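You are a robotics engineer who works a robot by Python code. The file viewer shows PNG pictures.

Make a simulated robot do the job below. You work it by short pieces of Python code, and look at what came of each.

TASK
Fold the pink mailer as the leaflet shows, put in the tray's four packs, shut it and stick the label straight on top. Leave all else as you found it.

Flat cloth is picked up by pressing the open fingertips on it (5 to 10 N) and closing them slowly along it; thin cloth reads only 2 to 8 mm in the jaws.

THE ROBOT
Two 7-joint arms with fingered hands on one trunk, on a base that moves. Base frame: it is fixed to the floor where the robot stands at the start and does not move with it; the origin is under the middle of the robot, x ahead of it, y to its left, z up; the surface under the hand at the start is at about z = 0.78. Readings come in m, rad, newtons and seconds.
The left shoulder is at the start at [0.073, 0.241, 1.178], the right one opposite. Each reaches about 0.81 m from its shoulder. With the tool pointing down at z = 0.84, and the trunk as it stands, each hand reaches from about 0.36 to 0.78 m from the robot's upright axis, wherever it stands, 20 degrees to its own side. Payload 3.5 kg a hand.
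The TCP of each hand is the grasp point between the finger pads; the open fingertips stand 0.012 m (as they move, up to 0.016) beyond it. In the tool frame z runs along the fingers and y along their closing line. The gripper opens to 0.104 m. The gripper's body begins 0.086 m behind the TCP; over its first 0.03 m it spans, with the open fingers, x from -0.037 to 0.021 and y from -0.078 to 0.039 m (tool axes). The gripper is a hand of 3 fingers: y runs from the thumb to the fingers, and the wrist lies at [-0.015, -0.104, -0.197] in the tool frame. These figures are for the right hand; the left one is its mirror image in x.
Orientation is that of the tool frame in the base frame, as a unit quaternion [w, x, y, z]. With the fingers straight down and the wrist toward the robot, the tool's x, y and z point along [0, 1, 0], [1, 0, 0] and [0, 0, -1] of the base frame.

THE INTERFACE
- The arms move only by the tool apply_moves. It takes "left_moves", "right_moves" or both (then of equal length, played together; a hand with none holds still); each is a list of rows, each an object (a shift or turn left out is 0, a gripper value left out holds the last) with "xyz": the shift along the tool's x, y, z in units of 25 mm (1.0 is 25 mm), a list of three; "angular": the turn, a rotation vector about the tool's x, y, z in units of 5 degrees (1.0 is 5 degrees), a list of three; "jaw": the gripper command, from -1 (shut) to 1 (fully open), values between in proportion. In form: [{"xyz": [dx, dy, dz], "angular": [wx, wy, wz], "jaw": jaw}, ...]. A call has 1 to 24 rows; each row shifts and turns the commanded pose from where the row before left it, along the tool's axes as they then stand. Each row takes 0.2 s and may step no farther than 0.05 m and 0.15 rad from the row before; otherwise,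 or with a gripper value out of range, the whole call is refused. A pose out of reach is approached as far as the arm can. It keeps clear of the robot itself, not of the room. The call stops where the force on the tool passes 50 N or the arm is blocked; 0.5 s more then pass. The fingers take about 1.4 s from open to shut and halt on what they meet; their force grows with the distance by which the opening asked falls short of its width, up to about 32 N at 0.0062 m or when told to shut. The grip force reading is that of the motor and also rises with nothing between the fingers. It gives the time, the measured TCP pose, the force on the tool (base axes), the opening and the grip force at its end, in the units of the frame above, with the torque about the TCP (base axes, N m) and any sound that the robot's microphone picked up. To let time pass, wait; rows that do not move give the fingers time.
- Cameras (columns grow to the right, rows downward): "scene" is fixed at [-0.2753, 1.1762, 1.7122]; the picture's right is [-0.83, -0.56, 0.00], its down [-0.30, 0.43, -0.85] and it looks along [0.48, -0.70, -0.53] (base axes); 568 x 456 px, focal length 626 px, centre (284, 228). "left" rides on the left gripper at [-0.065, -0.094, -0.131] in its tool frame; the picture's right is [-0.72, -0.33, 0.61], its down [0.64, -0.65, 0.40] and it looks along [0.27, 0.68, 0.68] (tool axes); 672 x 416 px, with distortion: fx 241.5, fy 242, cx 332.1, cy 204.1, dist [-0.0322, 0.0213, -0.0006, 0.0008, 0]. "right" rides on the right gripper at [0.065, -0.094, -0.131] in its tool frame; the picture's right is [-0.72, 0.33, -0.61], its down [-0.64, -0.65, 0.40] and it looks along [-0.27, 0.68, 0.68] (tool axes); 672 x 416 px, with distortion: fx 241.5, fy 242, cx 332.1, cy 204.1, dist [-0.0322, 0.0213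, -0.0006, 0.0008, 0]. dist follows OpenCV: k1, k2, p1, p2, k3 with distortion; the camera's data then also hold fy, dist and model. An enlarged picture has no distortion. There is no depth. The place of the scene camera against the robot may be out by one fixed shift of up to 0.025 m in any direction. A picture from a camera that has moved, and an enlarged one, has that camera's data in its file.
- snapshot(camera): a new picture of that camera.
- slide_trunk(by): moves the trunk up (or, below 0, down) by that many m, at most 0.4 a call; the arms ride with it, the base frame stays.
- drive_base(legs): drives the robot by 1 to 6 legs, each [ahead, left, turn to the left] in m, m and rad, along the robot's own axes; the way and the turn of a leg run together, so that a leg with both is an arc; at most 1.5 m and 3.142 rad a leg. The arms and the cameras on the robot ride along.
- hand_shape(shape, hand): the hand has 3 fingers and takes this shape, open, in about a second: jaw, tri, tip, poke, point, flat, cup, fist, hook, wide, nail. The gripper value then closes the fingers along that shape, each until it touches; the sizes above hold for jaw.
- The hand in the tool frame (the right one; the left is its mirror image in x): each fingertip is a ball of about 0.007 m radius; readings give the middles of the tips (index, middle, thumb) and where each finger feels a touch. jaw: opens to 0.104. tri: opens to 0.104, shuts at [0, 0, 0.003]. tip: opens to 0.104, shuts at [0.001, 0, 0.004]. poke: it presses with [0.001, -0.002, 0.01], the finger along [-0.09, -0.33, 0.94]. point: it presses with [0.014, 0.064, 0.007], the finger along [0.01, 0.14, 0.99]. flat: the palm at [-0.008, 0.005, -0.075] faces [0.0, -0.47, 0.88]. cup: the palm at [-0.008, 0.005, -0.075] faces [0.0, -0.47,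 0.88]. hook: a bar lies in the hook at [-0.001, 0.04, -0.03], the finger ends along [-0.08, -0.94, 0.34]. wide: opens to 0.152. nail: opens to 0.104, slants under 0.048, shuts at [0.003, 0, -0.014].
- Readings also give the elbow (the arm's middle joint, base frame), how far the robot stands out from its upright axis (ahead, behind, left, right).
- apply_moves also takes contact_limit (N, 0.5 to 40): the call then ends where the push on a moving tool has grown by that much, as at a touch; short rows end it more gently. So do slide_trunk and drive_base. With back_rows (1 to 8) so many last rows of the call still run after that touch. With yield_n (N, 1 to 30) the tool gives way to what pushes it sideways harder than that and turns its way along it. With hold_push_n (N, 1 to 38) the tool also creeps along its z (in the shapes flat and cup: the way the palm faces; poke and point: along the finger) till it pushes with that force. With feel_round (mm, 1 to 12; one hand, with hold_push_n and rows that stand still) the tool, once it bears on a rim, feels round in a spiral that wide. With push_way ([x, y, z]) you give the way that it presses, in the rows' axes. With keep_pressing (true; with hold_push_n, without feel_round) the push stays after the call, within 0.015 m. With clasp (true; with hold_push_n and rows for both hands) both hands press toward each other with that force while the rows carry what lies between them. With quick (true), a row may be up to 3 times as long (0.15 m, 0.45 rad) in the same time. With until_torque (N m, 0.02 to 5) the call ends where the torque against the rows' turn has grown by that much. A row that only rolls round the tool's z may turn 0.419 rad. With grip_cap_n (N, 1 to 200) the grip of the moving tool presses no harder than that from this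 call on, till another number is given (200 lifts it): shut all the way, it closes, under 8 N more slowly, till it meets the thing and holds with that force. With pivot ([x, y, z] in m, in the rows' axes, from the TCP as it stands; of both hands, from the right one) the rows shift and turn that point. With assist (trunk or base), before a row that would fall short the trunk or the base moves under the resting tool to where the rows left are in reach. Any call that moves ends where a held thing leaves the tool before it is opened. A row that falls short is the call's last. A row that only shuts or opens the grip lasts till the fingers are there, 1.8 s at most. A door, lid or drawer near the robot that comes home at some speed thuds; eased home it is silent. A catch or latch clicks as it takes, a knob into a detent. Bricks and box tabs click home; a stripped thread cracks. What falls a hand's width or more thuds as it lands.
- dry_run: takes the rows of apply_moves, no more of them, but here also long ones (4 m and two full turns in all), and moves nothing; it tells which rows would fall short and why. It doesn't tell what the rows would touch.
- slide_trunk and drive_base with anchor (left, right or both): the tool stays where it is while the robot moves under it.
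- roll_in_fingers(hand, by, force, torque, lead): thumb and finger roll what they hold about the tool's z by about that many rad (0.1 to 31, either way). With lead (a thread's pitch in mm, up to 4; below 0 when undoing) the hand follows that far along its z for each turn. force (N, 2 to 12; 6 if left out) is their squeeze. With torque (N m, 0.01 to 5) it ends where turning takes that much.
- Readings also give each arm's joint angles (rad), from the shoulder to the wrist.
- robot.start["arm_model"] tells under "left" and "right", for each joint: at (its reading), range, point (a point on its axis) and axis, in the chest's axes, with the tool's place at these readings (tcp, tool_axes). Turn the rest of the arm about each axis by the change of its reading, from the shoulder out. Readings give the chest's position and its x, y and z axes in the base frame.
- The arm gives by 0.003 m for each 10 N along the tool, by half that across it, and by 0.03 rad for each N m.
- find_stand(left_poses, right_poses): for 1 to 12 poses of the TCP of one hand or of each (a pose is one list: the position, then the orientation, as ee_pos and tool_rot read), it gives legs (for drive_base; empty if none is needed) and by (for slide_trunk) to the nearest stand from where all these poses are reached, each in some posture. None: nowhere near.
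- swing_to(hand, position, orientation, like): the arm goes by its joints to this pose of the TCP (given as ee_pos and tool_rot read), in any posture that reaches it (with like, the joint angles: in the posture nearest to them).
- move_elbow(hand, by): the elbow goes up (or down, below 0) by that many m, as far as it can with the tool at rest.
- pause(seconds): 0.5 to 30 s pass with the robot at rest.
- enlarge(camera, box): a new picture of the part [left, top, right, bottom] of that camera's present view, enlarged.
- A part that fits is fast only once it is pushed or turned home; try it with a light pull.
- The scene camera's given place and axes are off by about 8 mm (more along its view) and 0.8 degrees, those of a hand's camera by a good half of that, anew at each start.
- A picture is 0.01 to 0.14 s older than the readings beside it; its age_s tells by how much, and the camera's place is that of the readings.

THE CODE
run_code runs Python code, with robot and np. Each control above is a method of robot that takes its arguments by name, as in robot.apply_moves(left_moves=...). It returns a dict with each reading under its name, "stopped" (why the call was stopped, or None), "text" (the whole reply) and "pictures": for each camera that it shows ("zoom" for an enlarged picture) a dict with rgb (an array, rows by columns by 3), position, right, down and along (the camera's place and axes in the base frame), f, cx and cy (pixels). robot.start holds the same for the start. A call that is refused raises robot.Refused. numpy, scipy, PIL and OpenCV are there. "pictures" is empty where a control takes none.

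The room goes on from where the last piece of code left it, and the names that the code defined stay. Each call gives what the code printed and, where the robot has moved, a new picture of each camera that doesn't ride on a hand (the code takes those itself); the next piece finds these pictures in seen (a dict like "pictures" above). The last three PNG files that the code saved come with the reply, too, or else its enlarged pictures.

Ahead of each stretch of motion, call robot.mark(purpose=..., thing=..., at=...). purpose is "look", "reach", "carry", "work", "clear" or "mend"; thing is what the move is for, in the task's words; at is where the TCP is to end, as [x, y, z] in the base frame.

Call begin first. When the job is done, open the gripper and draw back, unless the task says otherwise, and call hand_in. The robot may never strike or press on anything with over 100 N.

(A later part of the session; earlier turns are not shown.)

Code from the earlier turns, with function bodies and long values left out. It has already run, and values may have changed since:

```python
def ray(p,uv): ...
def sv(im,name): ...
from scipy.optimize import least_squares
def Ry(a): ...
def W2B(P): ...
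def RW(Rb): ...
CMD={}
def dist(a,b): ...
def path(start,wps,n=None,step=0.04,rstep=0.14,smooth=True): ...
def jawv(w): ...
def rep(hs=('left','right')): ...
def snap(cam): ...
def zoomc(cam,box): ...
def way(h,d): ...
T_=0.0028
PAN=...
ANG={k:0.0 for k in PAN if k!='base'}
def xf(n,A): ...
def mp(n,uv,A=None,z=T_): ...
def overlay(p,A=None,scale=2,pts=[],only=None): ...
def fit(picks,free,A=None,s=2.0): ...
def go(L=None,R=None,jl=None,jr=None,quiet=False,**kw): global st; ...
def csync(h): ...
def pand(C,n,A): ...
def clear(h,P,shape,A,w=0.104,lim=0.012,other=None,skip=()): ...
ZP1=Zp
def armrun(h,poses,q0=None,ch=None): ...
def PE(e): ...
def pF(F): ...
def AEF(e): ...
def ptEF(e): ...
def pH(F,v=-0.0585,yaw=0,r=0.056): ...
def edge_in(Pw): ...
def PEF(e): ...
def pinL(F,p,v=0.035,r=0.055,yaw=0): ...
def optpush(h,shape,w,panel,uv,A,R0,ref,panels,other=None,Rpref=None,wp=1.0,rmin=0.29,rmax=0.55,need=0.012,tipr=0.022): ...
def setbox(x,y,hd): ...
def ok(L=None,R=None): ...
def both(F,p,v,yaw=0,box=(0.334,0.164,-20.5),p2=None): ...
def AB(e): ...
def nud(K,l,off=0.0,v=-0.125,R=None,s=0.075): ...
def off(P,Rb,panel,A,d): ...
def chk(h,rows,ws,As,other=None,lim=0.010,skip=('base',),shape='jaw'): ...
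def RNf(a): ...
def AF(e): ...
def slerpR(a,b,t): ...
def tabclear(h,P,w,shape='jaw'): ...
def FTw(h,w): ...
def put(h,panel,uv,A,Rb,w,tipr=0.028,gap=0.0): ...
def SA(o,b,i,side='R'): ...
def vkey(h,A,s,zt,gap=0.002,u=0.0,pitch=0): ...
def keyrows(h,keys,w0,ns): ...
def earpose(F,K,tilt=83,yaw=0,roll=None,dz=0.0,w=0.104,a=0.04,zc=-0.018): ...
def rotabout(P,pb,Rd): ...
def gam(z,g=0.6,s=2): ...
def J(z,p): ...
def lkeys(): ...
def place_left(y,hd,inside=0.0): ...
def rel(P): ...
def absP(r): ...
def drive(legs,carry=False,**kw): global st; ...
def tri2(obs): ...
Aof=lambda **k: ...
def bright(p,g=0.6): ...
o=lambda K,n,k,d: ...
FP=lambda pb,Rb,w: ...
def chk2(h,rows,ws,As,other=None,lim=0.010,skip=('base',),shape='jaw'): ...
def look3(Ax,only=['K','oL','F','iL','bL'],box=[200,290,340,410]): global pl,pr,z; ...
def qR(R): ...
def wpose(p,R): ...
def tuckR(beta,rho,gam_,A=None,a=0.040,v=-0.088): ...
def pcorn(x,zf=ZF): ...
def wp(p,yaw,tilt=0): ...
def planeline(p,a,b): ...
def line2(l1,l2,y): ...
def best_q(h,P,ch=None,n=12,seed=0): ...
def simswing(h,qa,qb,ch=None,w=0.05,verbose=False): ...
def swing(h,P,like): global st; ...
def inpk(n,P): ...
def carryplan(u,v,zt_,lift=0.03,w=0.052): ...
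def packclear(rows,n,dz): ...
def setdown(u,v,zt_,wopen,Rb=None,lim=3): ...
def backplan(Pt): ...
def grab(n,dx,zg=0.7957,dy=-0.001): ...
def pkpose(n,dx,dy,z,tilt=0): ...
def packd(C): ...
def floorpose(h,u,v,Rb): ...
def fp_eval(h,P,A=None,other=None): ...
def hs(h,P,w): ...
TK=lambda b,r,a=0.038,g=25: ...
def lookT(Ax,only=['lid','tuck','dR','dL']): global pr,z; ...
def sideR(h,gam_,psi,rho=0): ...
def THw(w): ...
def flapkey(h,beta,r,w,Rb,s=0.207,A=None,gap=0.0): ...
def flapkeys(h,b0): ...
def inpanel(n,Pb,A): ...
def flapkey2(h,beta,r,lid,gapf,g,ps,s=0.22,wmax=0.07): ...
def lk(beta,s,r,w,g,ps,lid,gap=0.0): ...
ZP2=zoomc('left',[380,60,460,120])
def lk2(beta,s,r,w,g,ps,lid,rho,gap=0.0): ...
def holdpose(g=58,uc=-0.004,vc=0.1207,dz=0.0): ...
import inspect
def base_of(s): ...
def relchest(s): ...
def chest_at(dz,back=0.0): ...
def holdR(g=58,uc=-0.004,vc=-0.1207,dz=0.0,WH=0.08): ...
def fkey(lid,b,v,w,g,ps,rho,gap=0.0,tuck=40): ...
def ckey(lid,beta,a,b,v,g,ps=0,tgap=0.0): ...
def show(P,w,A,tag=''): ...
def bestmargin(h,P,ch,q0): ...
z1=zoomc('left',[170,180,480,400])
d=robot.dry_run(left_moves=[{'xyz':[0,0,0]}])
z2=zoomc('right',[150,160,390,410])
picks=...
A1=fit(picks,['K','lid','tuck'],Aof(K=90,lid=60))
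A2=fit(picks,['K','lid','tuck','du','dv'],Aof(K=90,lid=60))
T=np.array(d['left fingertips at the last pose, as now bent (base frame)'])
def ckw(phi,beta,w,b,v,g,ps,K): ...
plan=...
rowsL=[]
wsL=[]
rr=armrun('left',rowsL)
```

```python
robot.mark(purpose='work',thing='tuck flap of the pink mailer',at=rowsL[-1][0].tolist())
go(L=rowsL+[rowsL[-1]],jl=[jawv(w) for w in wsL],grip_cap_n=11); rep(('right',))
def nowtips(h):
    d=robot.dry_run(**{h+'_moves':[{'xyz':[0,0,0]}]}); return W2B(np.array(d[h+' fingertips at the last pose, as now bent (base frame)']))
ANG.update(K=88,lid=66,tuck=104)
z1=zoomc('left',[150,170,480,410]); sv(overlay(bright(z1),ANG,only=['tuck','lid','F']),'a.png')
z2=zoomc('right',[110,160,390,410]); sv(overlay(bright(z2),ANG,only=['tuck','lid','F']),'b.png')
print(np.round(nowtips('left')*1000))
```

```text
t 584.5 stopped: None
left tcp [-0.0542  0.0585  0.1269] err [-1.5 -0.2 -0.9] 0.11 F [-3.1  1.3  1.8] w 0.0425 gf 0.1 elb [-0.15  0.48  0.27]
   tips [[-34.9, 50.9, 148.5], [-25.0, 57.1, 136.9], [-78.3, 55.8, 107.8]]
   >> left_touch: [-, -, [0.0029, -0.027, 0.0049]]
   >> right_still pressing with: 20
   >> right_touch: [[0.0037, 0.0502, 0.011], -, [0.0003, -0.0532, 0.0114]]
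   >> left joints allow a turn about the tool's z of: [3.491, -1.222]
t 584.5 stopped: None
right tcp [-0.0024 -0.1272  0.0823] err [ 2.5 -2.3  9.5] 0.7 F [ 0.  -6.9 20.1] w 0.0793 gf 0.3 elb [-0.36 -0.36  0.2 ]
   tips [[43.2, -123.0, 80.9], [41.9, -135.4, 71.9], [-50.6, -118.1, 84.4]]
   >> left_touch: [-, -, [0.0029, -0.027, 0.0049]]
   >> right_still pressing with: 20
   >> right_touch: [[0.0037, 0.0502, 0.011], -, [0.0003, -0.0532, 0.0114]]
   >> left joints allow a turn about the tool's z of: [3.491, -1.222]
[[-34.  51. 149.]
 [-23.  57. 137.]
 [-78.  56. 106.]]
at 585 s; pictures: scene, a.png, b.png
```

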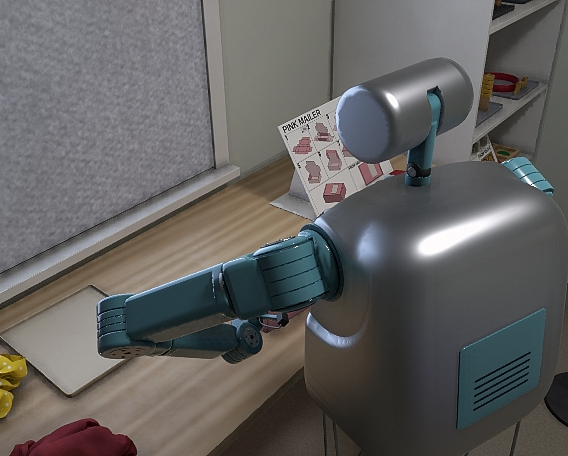

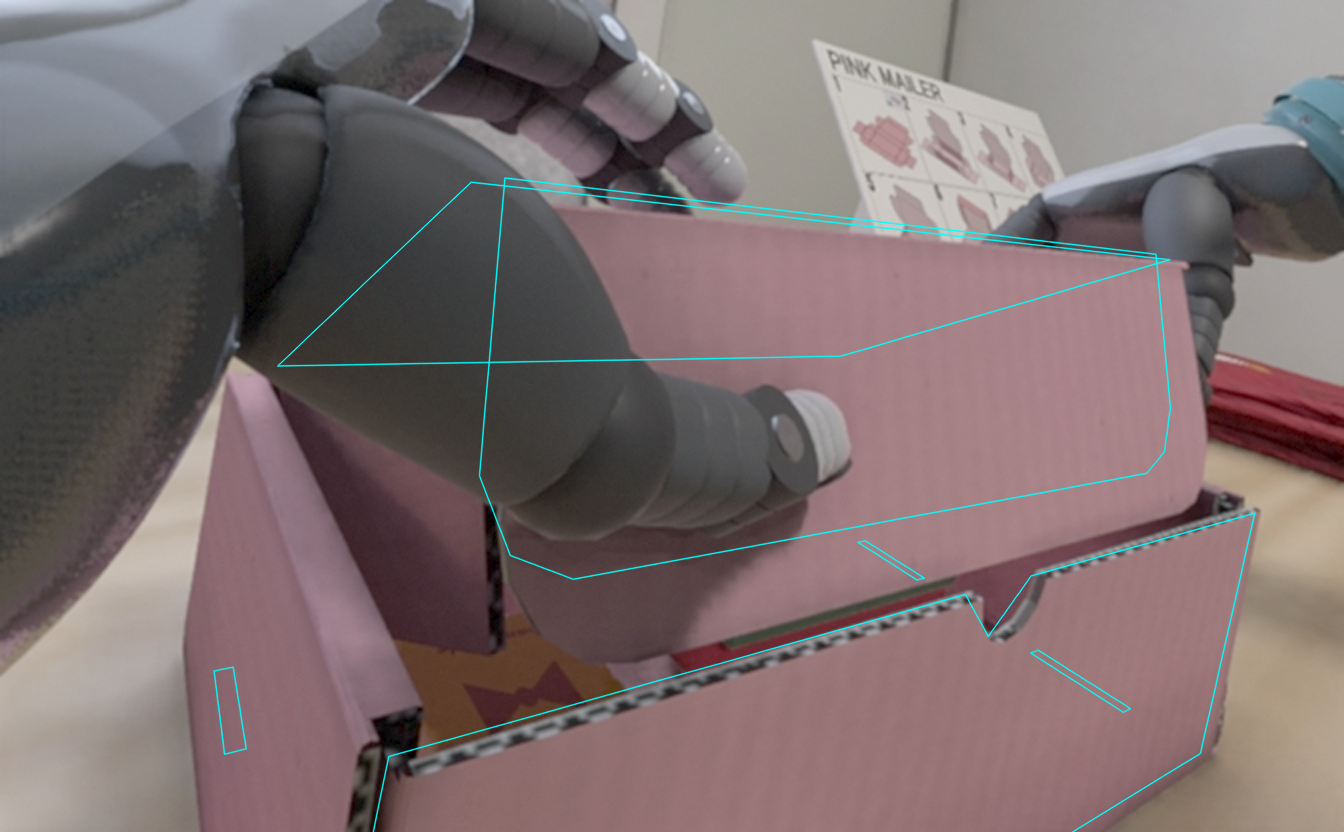

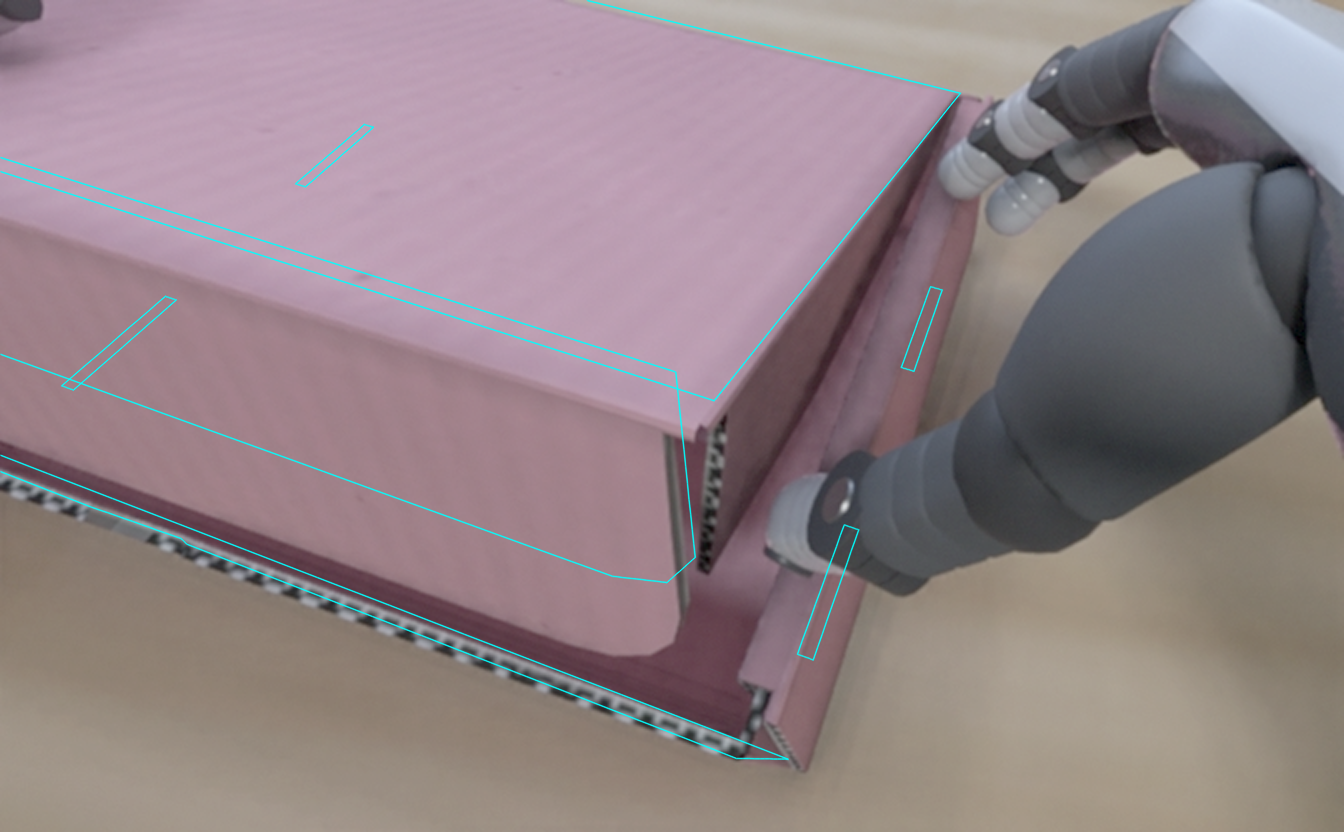

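```python
for dd in (0,0.003,0.006):
    picks=[(z2,'lid',(0.154,-0.113,0.0005),(950,95)),(z2,'lid',(0.3085,-0.113,0.0014),(700,432)),(z2,'tuck',(0.355+dd,-0.107,0.0),(680,610)),(z2,'tuck',(0.372+dd,-0.09,0.0),(612,655)),(z2,'tuck',(0.367+dd,-0.101,0.0),(668,646)),
       (z1,'lid',(0.3085,-0.113,0.0014),(1187,264)),(z1,'tuck',(0.372+dd,0.09,0.0),(600,661)),(z1,'tuck',(0.367+dd,0.101,0.0),(542,638)),(z1,'tuck',(0.355+dd,0.107,0.0),(509,578)),(z1,'tuck',(0.372+dd,-0.09,0.0),(1178,513))]
    A1=fit(picks,['K','lid','tuck'],Aof(K=89,lid=68,tuck=98))
    T=nowtips('left')
    print(dd,[inpanel(n,T[i],A1) for i,n in ((0,'lid'),(1,'lid'),(2,'tuck'))],'crease',np.round(mp('lid',(0.309,0),A1,0),4),'tip',np.round(mp('tuck',(0.372+dd,0),A1,0),4))
pf=[(z2,'F',(-0.1522,-0.121,0.0014),(738,750)),(z1,'F',(-0.1522,0.121,0.0014),(412,768)),(z1,'F',(-0.1522,0.011,0.0014),(975,598)),(z1,'F',(-0.1522,-0.011,0.0014),(1038,577))]
AF=fit(pf,['F'],ANG); print(np.round(mp('F',(-0.1522,0),AF),4))
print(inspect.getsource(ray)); 
print(W2B(tri2([(z1,(1187,264)),(z2,(700,432))])) if True else '')
print(W2B(tri2([(z1,(1178,513)),(z2,(612,655))])))
```

```text
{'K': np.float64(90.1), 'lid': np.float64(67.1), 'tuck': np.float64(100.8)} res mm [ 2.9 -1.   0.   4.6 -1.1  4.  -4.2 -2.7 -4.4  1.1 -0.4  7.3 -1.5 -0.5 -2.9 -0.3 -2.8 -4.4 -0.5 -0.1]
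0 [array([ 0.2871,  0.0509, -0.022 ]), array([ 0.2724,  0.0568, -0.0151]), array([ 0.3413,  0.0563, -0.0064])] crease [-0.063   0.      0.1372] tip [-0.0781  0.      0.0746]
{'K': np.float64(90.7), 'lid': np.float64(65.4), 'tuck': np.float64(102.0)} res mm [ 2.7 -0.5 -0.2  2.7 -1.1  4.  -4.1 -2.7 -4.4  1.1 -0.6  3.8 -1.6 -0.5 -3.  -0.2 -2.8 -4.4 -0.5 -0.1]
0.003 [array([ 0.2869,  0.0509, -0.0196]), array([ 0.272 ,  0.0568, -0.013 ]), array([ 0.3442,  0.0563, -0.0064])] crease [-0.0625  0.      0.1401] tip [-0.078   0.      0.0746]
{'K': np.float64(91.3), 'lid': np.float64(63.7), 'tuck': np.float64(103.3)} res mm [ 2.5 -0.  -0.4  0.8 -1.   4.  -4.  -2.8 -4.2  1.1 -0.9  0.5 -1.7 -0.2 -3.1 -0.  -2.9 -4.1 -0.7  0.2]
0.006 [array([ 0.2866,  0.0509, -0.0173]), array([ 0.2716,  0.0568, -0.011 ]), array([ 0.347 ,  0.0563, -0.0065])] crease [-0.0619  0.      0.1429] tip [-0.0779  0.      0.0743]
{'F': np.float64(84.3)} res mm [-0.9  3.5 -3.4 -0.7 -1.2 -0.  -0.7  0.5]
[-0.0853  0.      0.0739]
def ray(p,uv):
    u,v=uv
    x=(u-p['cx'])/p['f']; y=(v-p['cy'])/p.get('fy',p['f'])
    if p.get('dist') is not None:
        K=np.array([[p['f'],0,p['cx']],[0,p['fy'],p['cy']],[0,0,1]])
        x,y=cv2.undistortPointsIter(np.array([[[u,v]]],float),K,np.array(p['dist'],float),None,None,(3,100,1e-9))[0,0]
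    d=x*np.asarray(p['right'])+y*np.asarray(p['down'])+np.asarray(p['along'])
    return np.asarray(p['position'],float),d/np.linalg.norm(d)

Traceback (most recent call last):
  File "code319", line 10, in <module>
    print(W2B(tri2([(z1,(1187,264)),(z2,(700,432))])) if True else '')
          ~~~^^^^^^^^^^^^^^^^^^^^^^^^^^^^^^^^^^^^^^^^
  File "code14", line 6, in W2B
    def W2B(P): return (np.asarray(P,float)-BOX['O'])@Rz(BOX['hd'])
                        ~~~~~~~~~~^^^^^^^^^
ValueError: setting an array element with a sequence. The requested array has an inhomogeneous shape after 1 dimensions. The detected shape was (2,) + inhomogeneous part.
at 585 s; pictures: scene
```

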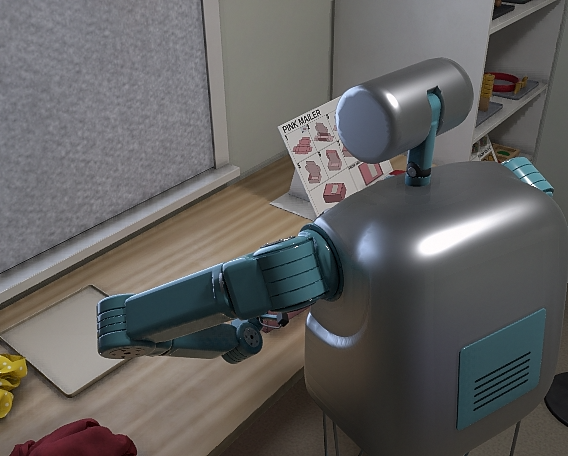

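```python
par,h_,ax,poly=PAN['tuck']; PAN['tuck']=(par,h_,ax,[(a+0.006 if a>0.31 else a,b) for a,b in poly])
ANG.update(K=91,lid=64,tuck=103,F=84.3)
hinge=mp('lid',(0.154,0),ANG,T_/2); Tt=T[2]
rowsL=[];wsL=[];As=[]
for da in (2,4,6,7.6):
    dT=hinge+Ry(-da)@(Tt-hinge)-Tt; dT[1]=0
    rowsL.append((CMD['left'][0]+RW(dT),CMD['left'][1])); wsL.append(0.042); As.append(Aof(lid=64+da))
for phi,rho,w,b,beta in ((73,33,0.042,0.028,96),(73.5,26,0.046,0.028,90),(74.3,19,0.046,0.028,87),(75.5,12,0.046,0.028,86),(77,5,0.046,0.028,85),(78.5,-1,0.046,0.028,84)):
    P,w,A=fkey(phi-1,b,0.055,w,21,-4,rho,tuck=beta); rowsL.append(P); wsL.append(w); As.append(A)
for P,w,A in zip(rowsL,wsL,As): show(P,w,A,tag=f"{A['lid']:.1f}")
print(np.round([dist(a,b) for a,b in zip([CMD['left']]+rowsL,rowsL)],3).tolist())
rr=armrun('left',rowsL); print([round(r['m'],2) for r in rr])
for A in As[-3:]: print(np.round(mp('tuck',(0.378,0),A,0),4), pand(mp('F',(-0.1522,0.05),A)[None],'tuck',A), [x for x in clear('right',CMD['right'],'jaw',A,w=0.08,lim=0.01) if x[2] in('lid','dR','tuck')])
```

```text
66.0 [-0.054  0.059  0.122] 0.042 reach 0.375 [[285.0, 52.0, -16.0], [270.0, 57.0, -10.0], [344.0, 57.0, -3.0]] [(-5, 'thumb', 'tuck'), (2, 'middle', 'lid')]
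68.0 [-0.054  0.059  0.117] 0.042 reach 0.379 [[283.0, 52.0, -15.0], [269.0, 57.0, -8.0], [344.0, 57.0, -3.0]] [(-5, 'thumb', 'tuck'), (1, 'middle', 'lid')]
70.0 [-0.055  0.059  0.111] 0.042 reach 0.383 [[281.0, 52.0, -14.0], [267.0, 57.0, -7.0], [344.0, 57.0, -3.0]] [(-5, 'thumb', 'tuck'), (0, 'middle', 'lid'), (7, 'index', 'lid')]
71.6 [-0.055  0.059  0.107] 0.042 reach 0.386 [[280.0, 52.0, -14.0], [266.0, 57.0, -6.0], [344.0, 57.0, -3.0]] [(-5, 'thumb', 'tuck'), (-1, 'middle', 'lid'), (6, 'thumb', 'F'), (7, 'index', 'lid')]
72.0 [-0.065  0.059  0.114] 0.042 reach 0.364 [[288.0, 52.0, -17.0], [275.0, 57.0, -7.0], [336.0, 58.0, -12.0]] [(0, 'middle', 'lid'), (4, 'thumb', 'tuck')]
72.5 [-0.068  0.059  0.116] 0.046 reach 0.349 [[287.0, 52.0, -18.0], [276.0, 57.0, -7.0], [334.0, 59.0, -17.0]] [(0, 'middle', 'lid')]
73.3 [-0.069  0.059  0.118] 0.046 reach 0.335 [[286.0, 52.0, -20.0], [276.0, 57.0, -7.0], [327.0, 59.0, -21.0]] [(0, 'middle', 'lid')]
74.5 [-0.071  0.059  0.12 ] 0.046 reach 0.324 [[285.0, 52.0, -21.0], [277.0, 58.0, -7.0], [320.0, 59.0, -25.0]] [(0, 'middle', 'lid')]
76.0 [-0.072  0.059  0.121] 0.046 reach 0.315 [[284.0, 52.0, -22.0], [278.0, 58.0, -7.0], [312.0, 59.0, -29.0]] [(0, 'middle', 'lid')]
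77.5 [-0.073  0.059  0.121] 0.046 reach 0.31 [[283.0, 52.0, -22.0], [279.0, 58.0, -7.0], [304.0, 59.0, -31.0]] [(0, 'middle', 'lid')]
[[0.006, 0.0], [0.006, 0.0], [0.006, 0.0], [0.004, 0.0], [0.012, 0.124], [0.004, 0.122], [0.003, 0.122], [0.002, 0.122], [0.001, 0.122], [0.001, 0.105]]
[np.float64(0.53), np.float64(0.53), np.float64(0.53), np.float64(0.53), np.float64(0.52), np.float64(0.46), np.float64(0.4), np.float64(0.36), np.float64(0.32), np.float64(0.3)]
[-0.0951  0.      0.0497] [0.] [(4, 'index', 'dR'), (5, 'index', 'lid'), (7, 'thumb', 'dR')]
[-0.0955  0.      0.0456] [0.] [(4, 'index', 'dR'), (5, 'index', 'lid'), (7, 'thumb', 'dR')]
[-0.0958  0.      0.0414] [0.] [(3, 'index', 'dR'), (4, 'index', 'lid'), (6, 'thumb', 'dR')]
at 585 s; pictures: none, as the robot has not moved
```

```python
rowsL=rowsL[:4];wsL=wsL[:4];As=As[:4]
for phi,rho,w,b,beta in ((73,33,0.046,0.0355,97),(73.5,26,0.050,0.036,96),(74.3,19,0.050,0.0365,96),(75.5,12,0.050,0.037,95),(77,5,0.050,0.037,94),(78.5,-1,0.050,0.037,94)):
    P,w,A=fkey(phi-1,b,0.055,w,21,-4,rho,tuck=beta); rowsL.append(P); wsL.append(w); As.append(A)
for P,w,A in list(zip(rowsL,wsL,As))[3:]: show(P,w,A,tag=f"{A['lid']:.1f}")
robot.mark(purpose='work',thing='tuck flap of the pink mailer, into the front wall',at=rowsL[-1][0].tolist())
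go(L=rowsL,jl=[jawv(w) for w in wsL],grip_cap_n=14); rep(('right',))
ANG.update(lid=77.5,tuck=94)
z1=zoomc('left',[150,190,480,416]); sv(overlay(bright(z1),ANG,only=['tuck','lid','F']),'a.png')
z2=zoomc('right',[110,160,390,410]); sv(overlay(bright(z2),ANG,only=['tuck','lid','F']),'b.png')
```

```text
71.6 [-0.055  0.059  0.107] 0.042 reach 0.386 [[280.0, 52.0, -14.0], [266.0, 57.0, -6.0], [344.0, 57.0, -3.0]] [(-5, 'thumb', 'tuck'), (-1, 'middle', 'lid'), (6, 'thumb', 'F'), (7, 'index', 'lid')]
72.0 [-0.059  0.059  0.111] 0.046 reach 0.37 [[280.0, 52.0, -17.0], [267.0, 57.0, -7.0], [339.0, 59.0, -8.0]] [(0, 'middle', 'lid'), (0, 'thumb', 'tuck')]
72.5 [-0.062  0.059  0.113] 0.05 reach 0.354 [[279.0, 52.0, -18.0], [268.0, 57.0, -7.0], [335.0, 59.0, -15.0]] [(0, 'middle', 'lid'), (7, 'thumb', 'tuck')]
73.3 [-0.063  0.06   0.115] 0.05 reach 0.341 [[278.0, 52.0, -20.0], [268.0, 57.0, -7.0], [326.0, 59.0, -19.0]] [(0, 'middle', 'lid')]
74.5 [-0.064  0.06   0.117] 0.05 reach 0.33 [[276.0, 52.0, -21.0], [268.0, 58.0, -7.0], [318.0, 60.0, -21.0]] [(0, 'middle', 'lid')]
76.0 [-0.065  0.06   0.119] 0.05 reach 0.321 [[275.0, 52.0, -22.0], [269.0, 58.0, -7.0], [308.0, 60.0, -24.0]] [(0, 'middle', 'lid')]
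77.5 [-0.066  0.06   0.12 ] 0.05 reach 0.316 [[274.0, 52.0, -22.0], [270.0, 58.0, -7.0], [300.0, 60.0, -25.0]] [(0, 'middle', 'lid')]
t 587.2 stopped: None
left tcp [-0.0659  0.0588  0.1212] err [-0.2 -0.8  1.7] 0.2 F [2.1 0.1 2.4] w 0.0498 gf 0.0 elb [-0.15  0.5   0.32]
   tips [[-34.8, 50.9, 124.8], [-34.6, 56.2, 109.0], [-99.5, 58.2, 120.7]]
   >> left_touch: [-, [0.0149, 0.0308, 0.0121], -]
   >> right_still pressing with: 20
   >> right_touch: [[0.0045, 0.0501, 0.0112], -, [0.001, -0.0529, 0.0107]]
   >> left joints allow a turn about the tool's z of: [4.538, -0.524]
t 587.2 stopped: None
right tcp [-0.0015 -0.1273  0.0837] err [ 3.3 -2.4 10.9] 0.96 F [-1.  -3.7 19.2] w 0.0795 gf 1.2 elb [-0.36 -0.36  0.2 ]
   tips [[44.7, -123.2, 83.0], [42.8, -135.7, 73.6], [-48.5, -117.9, 85.7]]
   >> left_touch: [-, [0.0149, 0.0308, 0.0121], -]
   >> right_still pressing with: 20
   >> right_touch: [[0.0045, 0.0501, 0.0112], -, [0.001, -0.0529, 0.0107]]
   >> left joints allow a turn about the tool's z of: [4.538, -0.524]
at 587 s; pictures: scene, a.png, b.png
```

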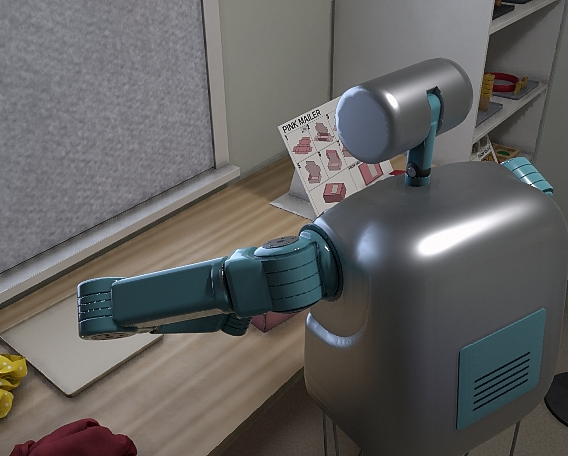

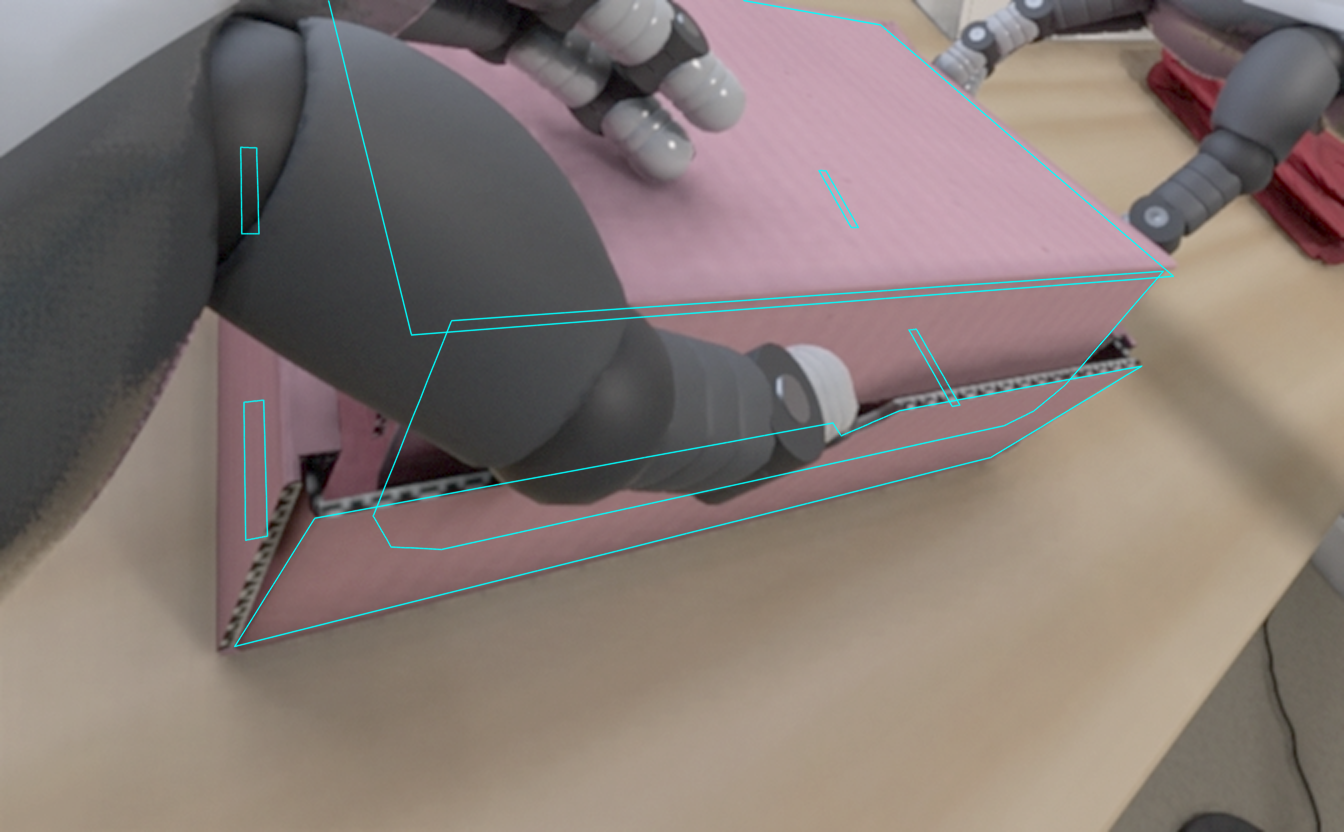

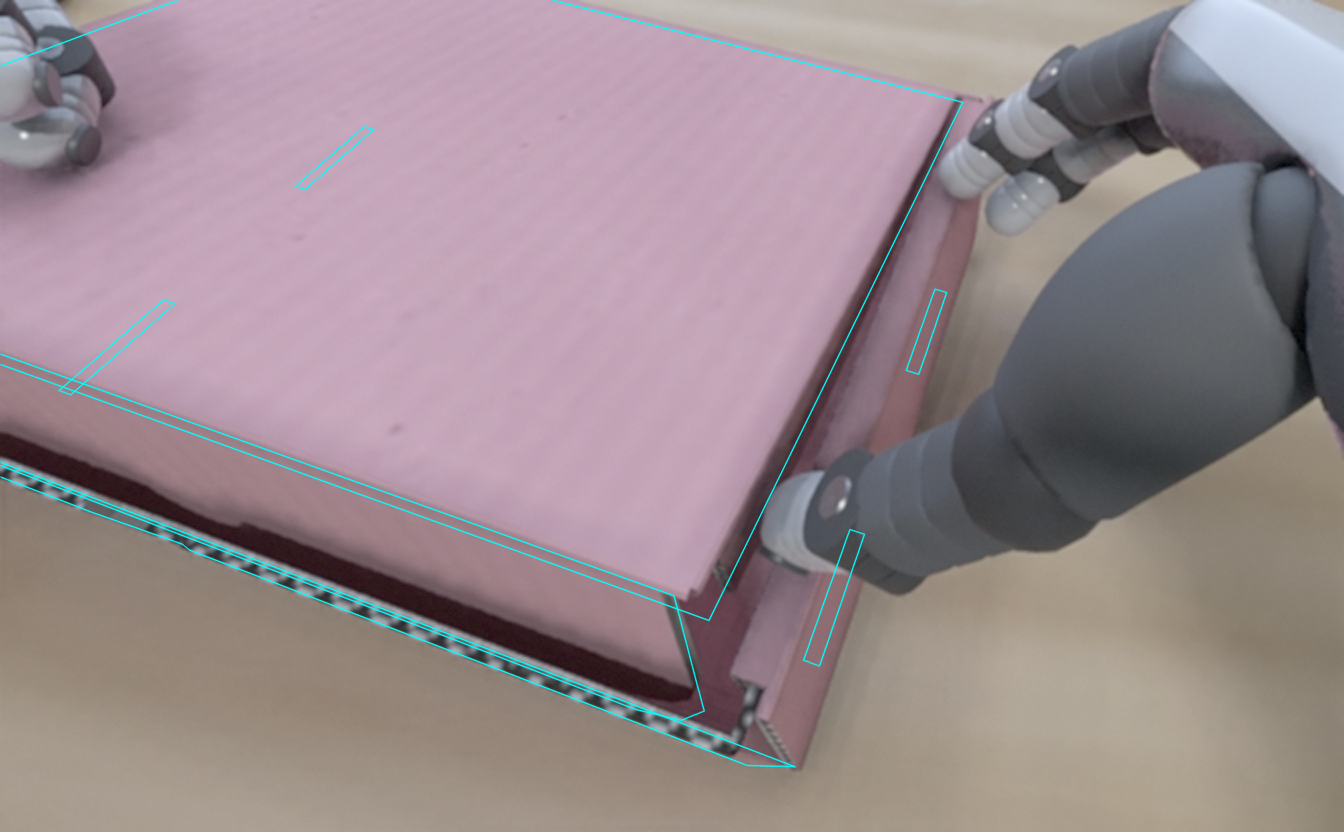

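```python
csync('right')
R0_=CMD['right']
Rw=[(R0_[0]+RW(np.array(d_)),R0_[1]) for d_ in ((0,-0.001,0.006),(0,-0.005,0.016),(-0.002,-0.016,0.030),(-0.006,-0.028,0.045),(-0.010,-0.038,0.058),(-0.012,-0.044,0.066))]
rowsL=[CMD['left']]*2
for phi,rho in ((80,-2),(82,-3),(84,-4),(86,-5),(87.5,-6),(89,-6),(90,-6)):
    P,w,A=fkey(phi-1,0.036,0.055,0.05,21,-4,rho,tuck=90); rowsL.append(P)
show(P,0.05,A)
robot.mark(purpose='work',thing='lid of the pink mailer, pushed shut',at=P[0].tolist())
go(L=rowsL,R=Rw,contact_limit=None) if False else go(L=rowsL,R=Rw)
ANG.update(lid=89,tuck=90)
z1=zoomc('left',[150,170,480,416]); sv(overlay(bright(z1),ANG,only=['lid','F']),'a.png')
pr=snap('right'); sv(bright(pr)['rgb'] if False else overlay(bright(pr),ANG,only=['lid']),'b.png')
```

```text
[-0.072  0.06   0.099] 0.05 reach 0.324 [[273.0, 52.0, -23.0], [273.0, 58.0, -7.0], [283.0, 60.0, -26.0]] [(0, 'middle', 'lid')]
t 588.4 stopped: stopped in row 4 (right hand): the held thing left the tool; the commanded pose is now the measured one
left tcp [-0.0663  0.0592  0.1197] err [ 5.4 -0.4 20.4] 4.65 F [-0.4 -0.2  0.5] w 0.0492 gf 0.0 elb [-0.15  0.5   0.31]
   tips [[-35.2, 51.3, 123.1], [-36.7, 57.6, 107.4], [-99.9, 58.6, 119.4]]
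right tcp [-0.0056 -0.1343  0.0944] err [ 11.5  34.4 -42.6] 0.11 F [0.1 0.1 0.4] w 0.0822 gf 0.2 elb [-0.37 -0.36  0.2 ]
   tips [[43.0, -129.8, 92.9], [40.0, -143.0, 82.9], [-53.2, -130.7, 93.3]]
   >> left joints allow a turn about the tool's z of: [4.712, -0.349]
   >> right joints allow a turn about the tool's z of: [2.793, -2.443]
   >> stopped in row 4 (right hand): the held thing left the tool; the commanded pose is now the measured one
at 588 s; pictures: scene, a.png, b.png
```

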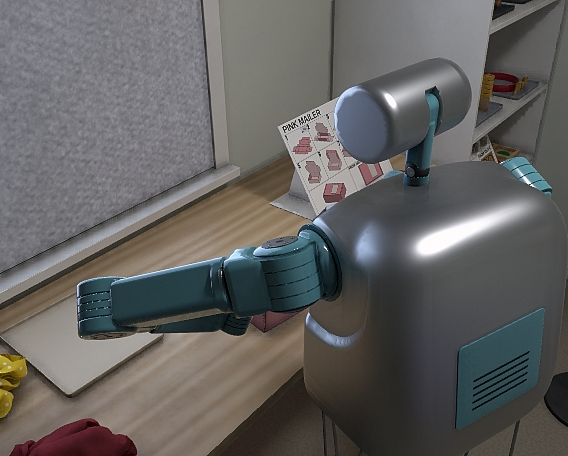

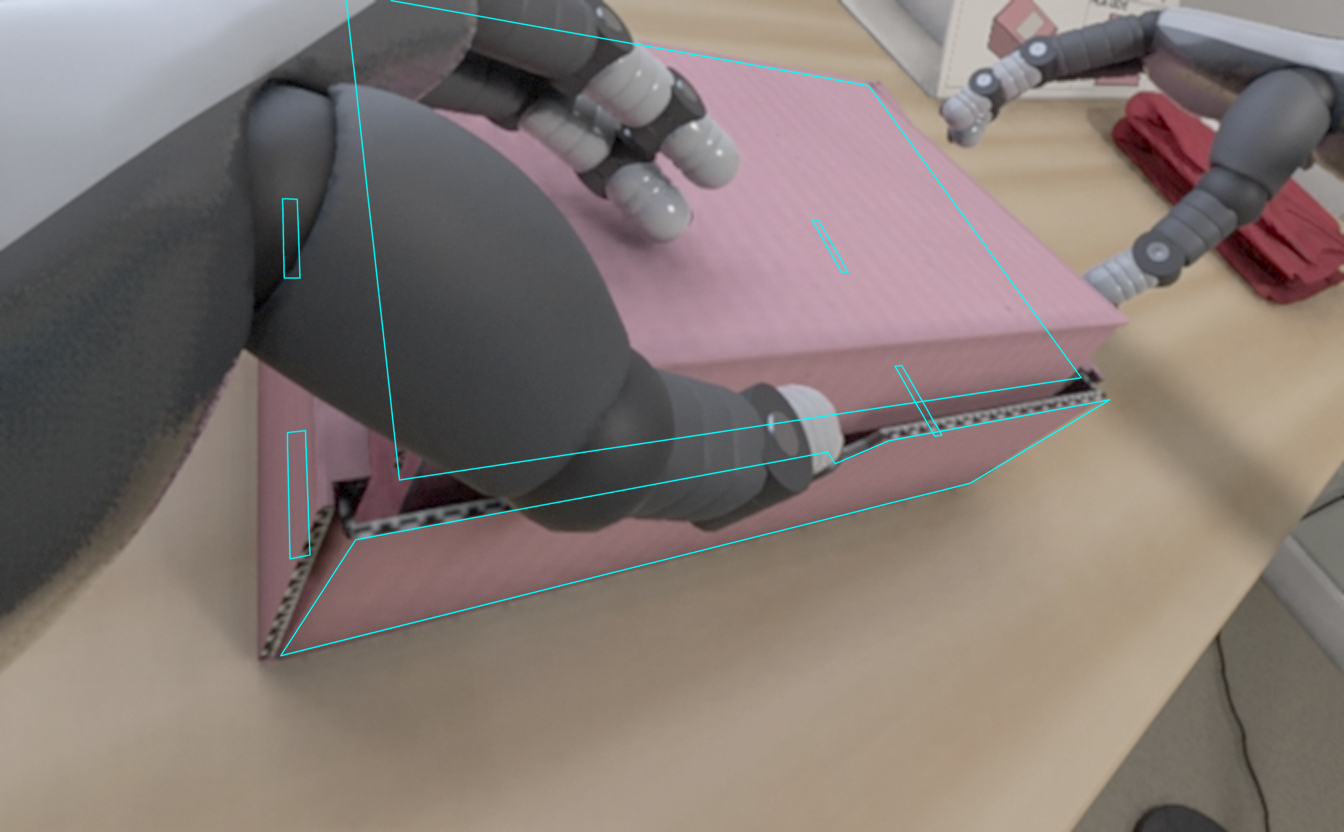

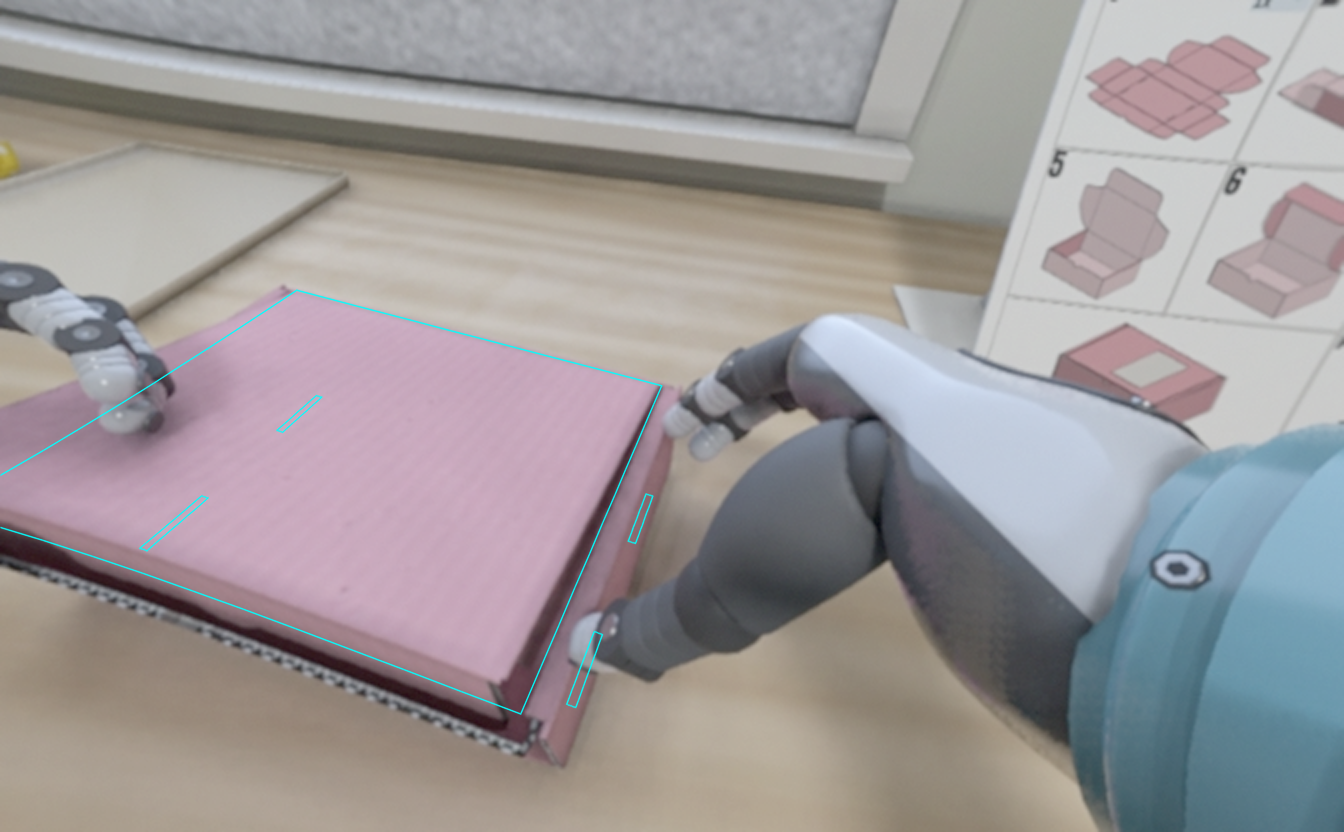

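```python
rowsL=[]
for phi,rho in ((81,-2.5),(83,-3.5),(85,-4.5),(87,-5.5),(88.5,-6),(90,-6)):
    P,w,A=fkey(phi-1,0.036,0.055,0.05,21,-4,rho,tuck=90); rowsL.append(P)
go(L=rowsL,R=path(CMD['right'],[Rw[-1]],n=6))
z1=zoomc('left',[150,170,480,416]); sv(overlay(bright(z1),ANG,only=['lid','F']),'a.png')
pr=snap('right'); sv(overlay(bright(pr),ANG,only=['lid']),'b.png')
```

```text
t 590.1 stopped: None
left tcp [-0.0702  0.0592  0.0991] err [ 1.5 -0.3 -0.2] 0.38 F [ 0.2 -0.1  2.6] w 0.0498 gf 0.0 elb [-0.15  0.5   0.31]
   tips [[-39.0, 51.3, 100.1], [-39.5, 57.3, 83.8], [-103.8, 58.6, 101.3]]
right tcp [-0.0169 -0.1697  0.1367] err [ 0.2 -1.  -0.3] 0.24 F [-0.3 -0.2 -0.2] w 0.0822 gf 0.1 elb [-0.38 -0.39  0.23]
   tips [[31.7, -165.3, 135.2], [28.7, -178.5, 125.2], [-64.5, -166.0, 135.6]]
   >> left_touch: [-, [0.0146, 0.0319, 0.0116], -]
   >> left joints allow a turn about the tool's z of: [4.712, -0.349]
   >> right joints allow a turn about the tool's z of: [2.618, -3.142]
at 590 s; pictures: scene, a.png, b.png
```

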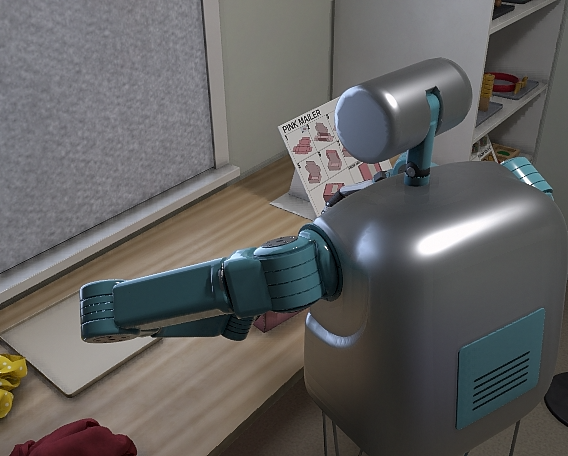

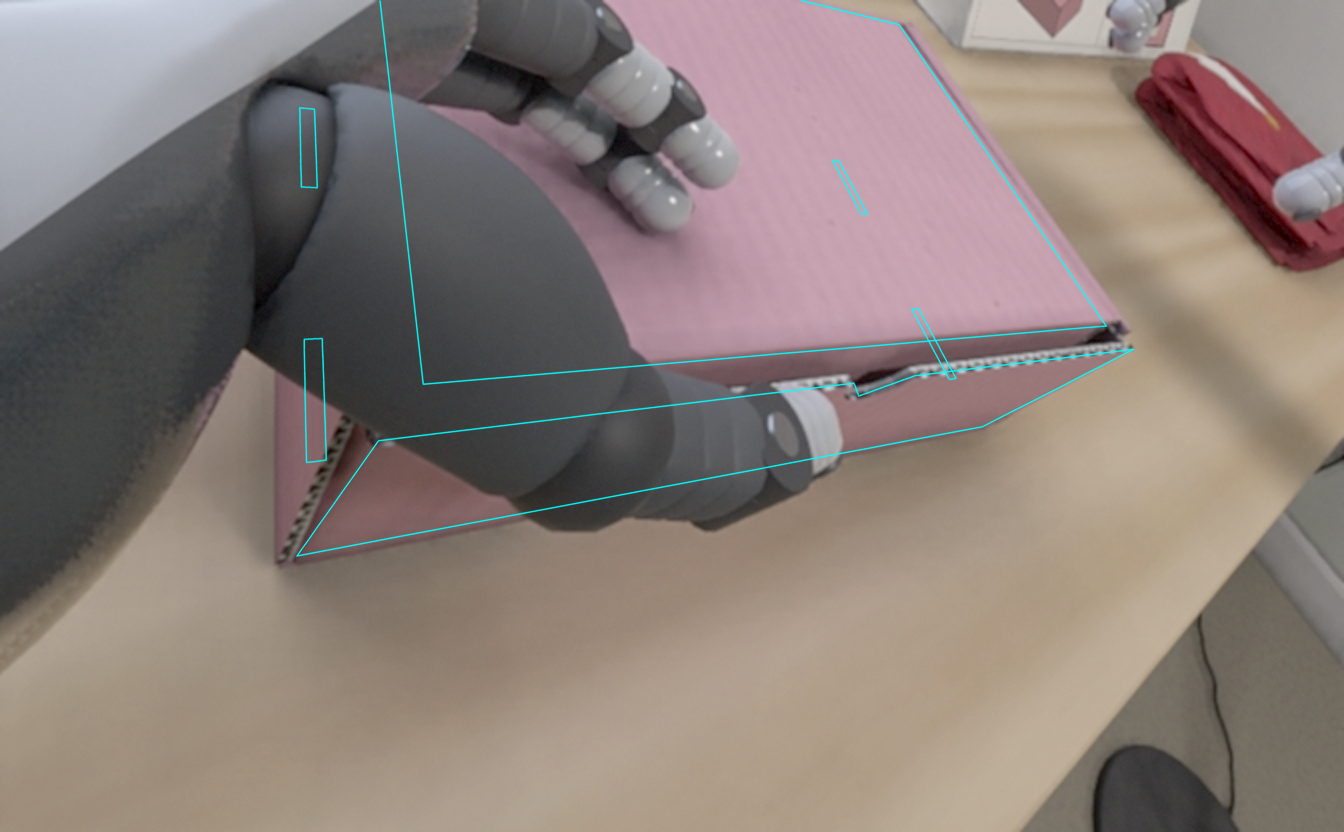

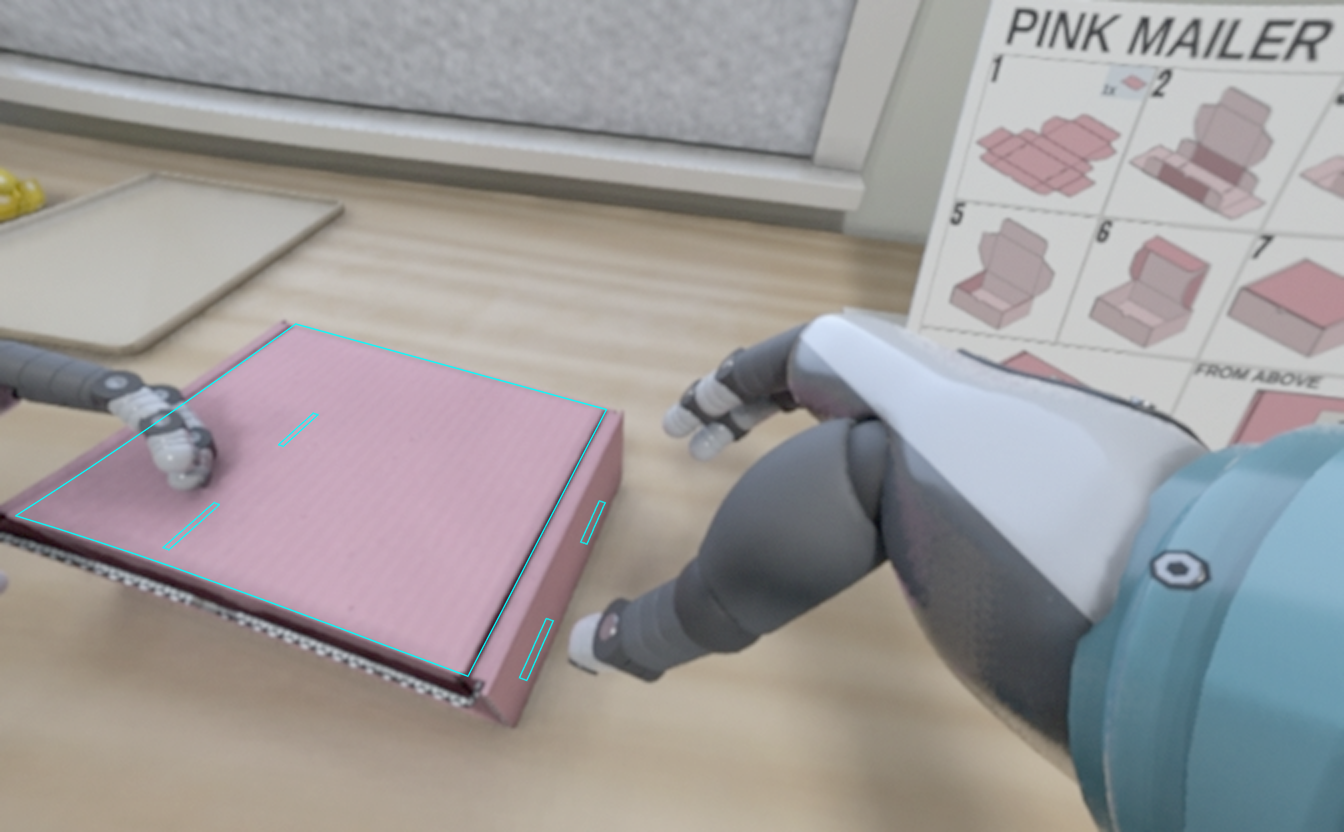

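```python
robot.mark(purpose='work',thing='lid of the pink mailer, pressed home',at=(CMD['left'][0]-np.array([0,0,0.003])).tolist())
go(L=[CMD['left']]*18,hold_push_n=7,push_way=way('left',(0,0,-1)))
z2=zoomc('right',[0,140,340,380]); sv(overlay(bright(z2),ANG,only=['lid']),'b.png')
```

```text
t 594.0 stopped: None
left tcp [-0.0706  0.059   0.0926] err [ 1.1 -0.5 -6.7] 0.77 F [-0.7  1.7  7.6] w 0.0498 gf 0.2 elb [-0.15  0.5   0.3 ]
   tips [[-39.3, 51.2, 93.8], [-39.7, 57.1, 77.6], [-104.2, 58.4, 94.6]]
   >> left_mean force: [0.57, 0.88, 4.97]
   >> left_touch: [-, [0.0152, 0.0307, 0.0115], -]
   >> right_mean force: [0.09, -0.09, -0.09]
   >> left joints allow a turn about the tool's z of: [4.712, -0.524]
at 594 s; pictures: scene, b.png
```

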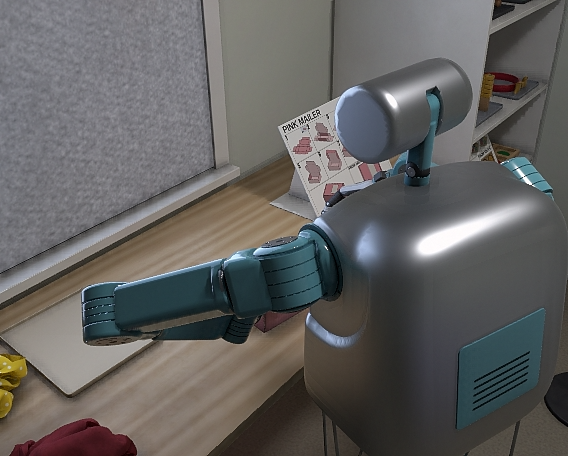

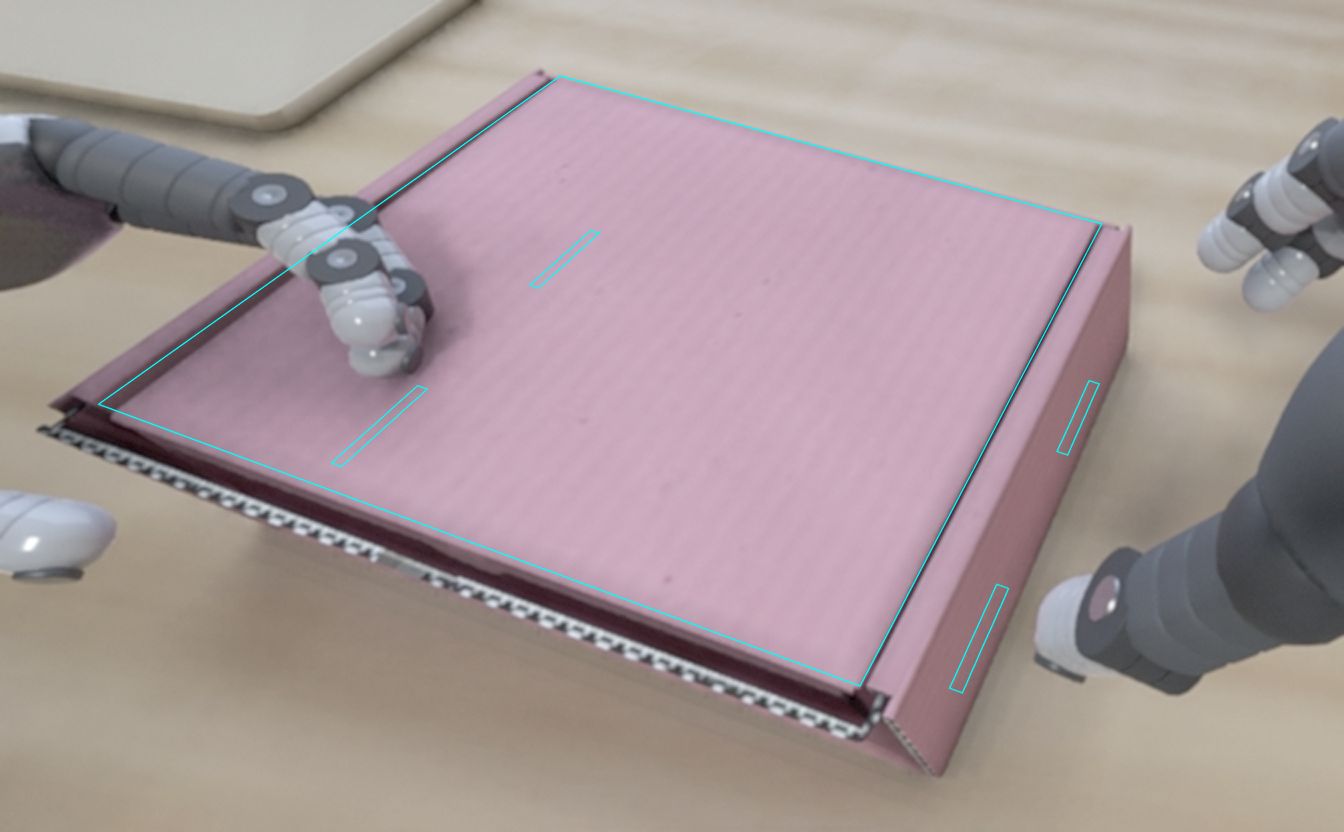

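```python
print(np.round(ZP1['position'],3),np.round(ZP2['position'],3))
sv(gam(ZP1,0.7,2) if False else overlay(bright(ZP1),ANG,only=[]),'a.png'); sv(overlay(bright(ZP2),ANG,only=[]),'b.png')
pl=snap('left'); sv(overlay(bright(pl),ANG,only=[]),'c.png')
```

```text
[0.598 0.323 0.972] [0.559 0.363 1.014]
at 594 s; pictures: a.png, b.png, c.png
```

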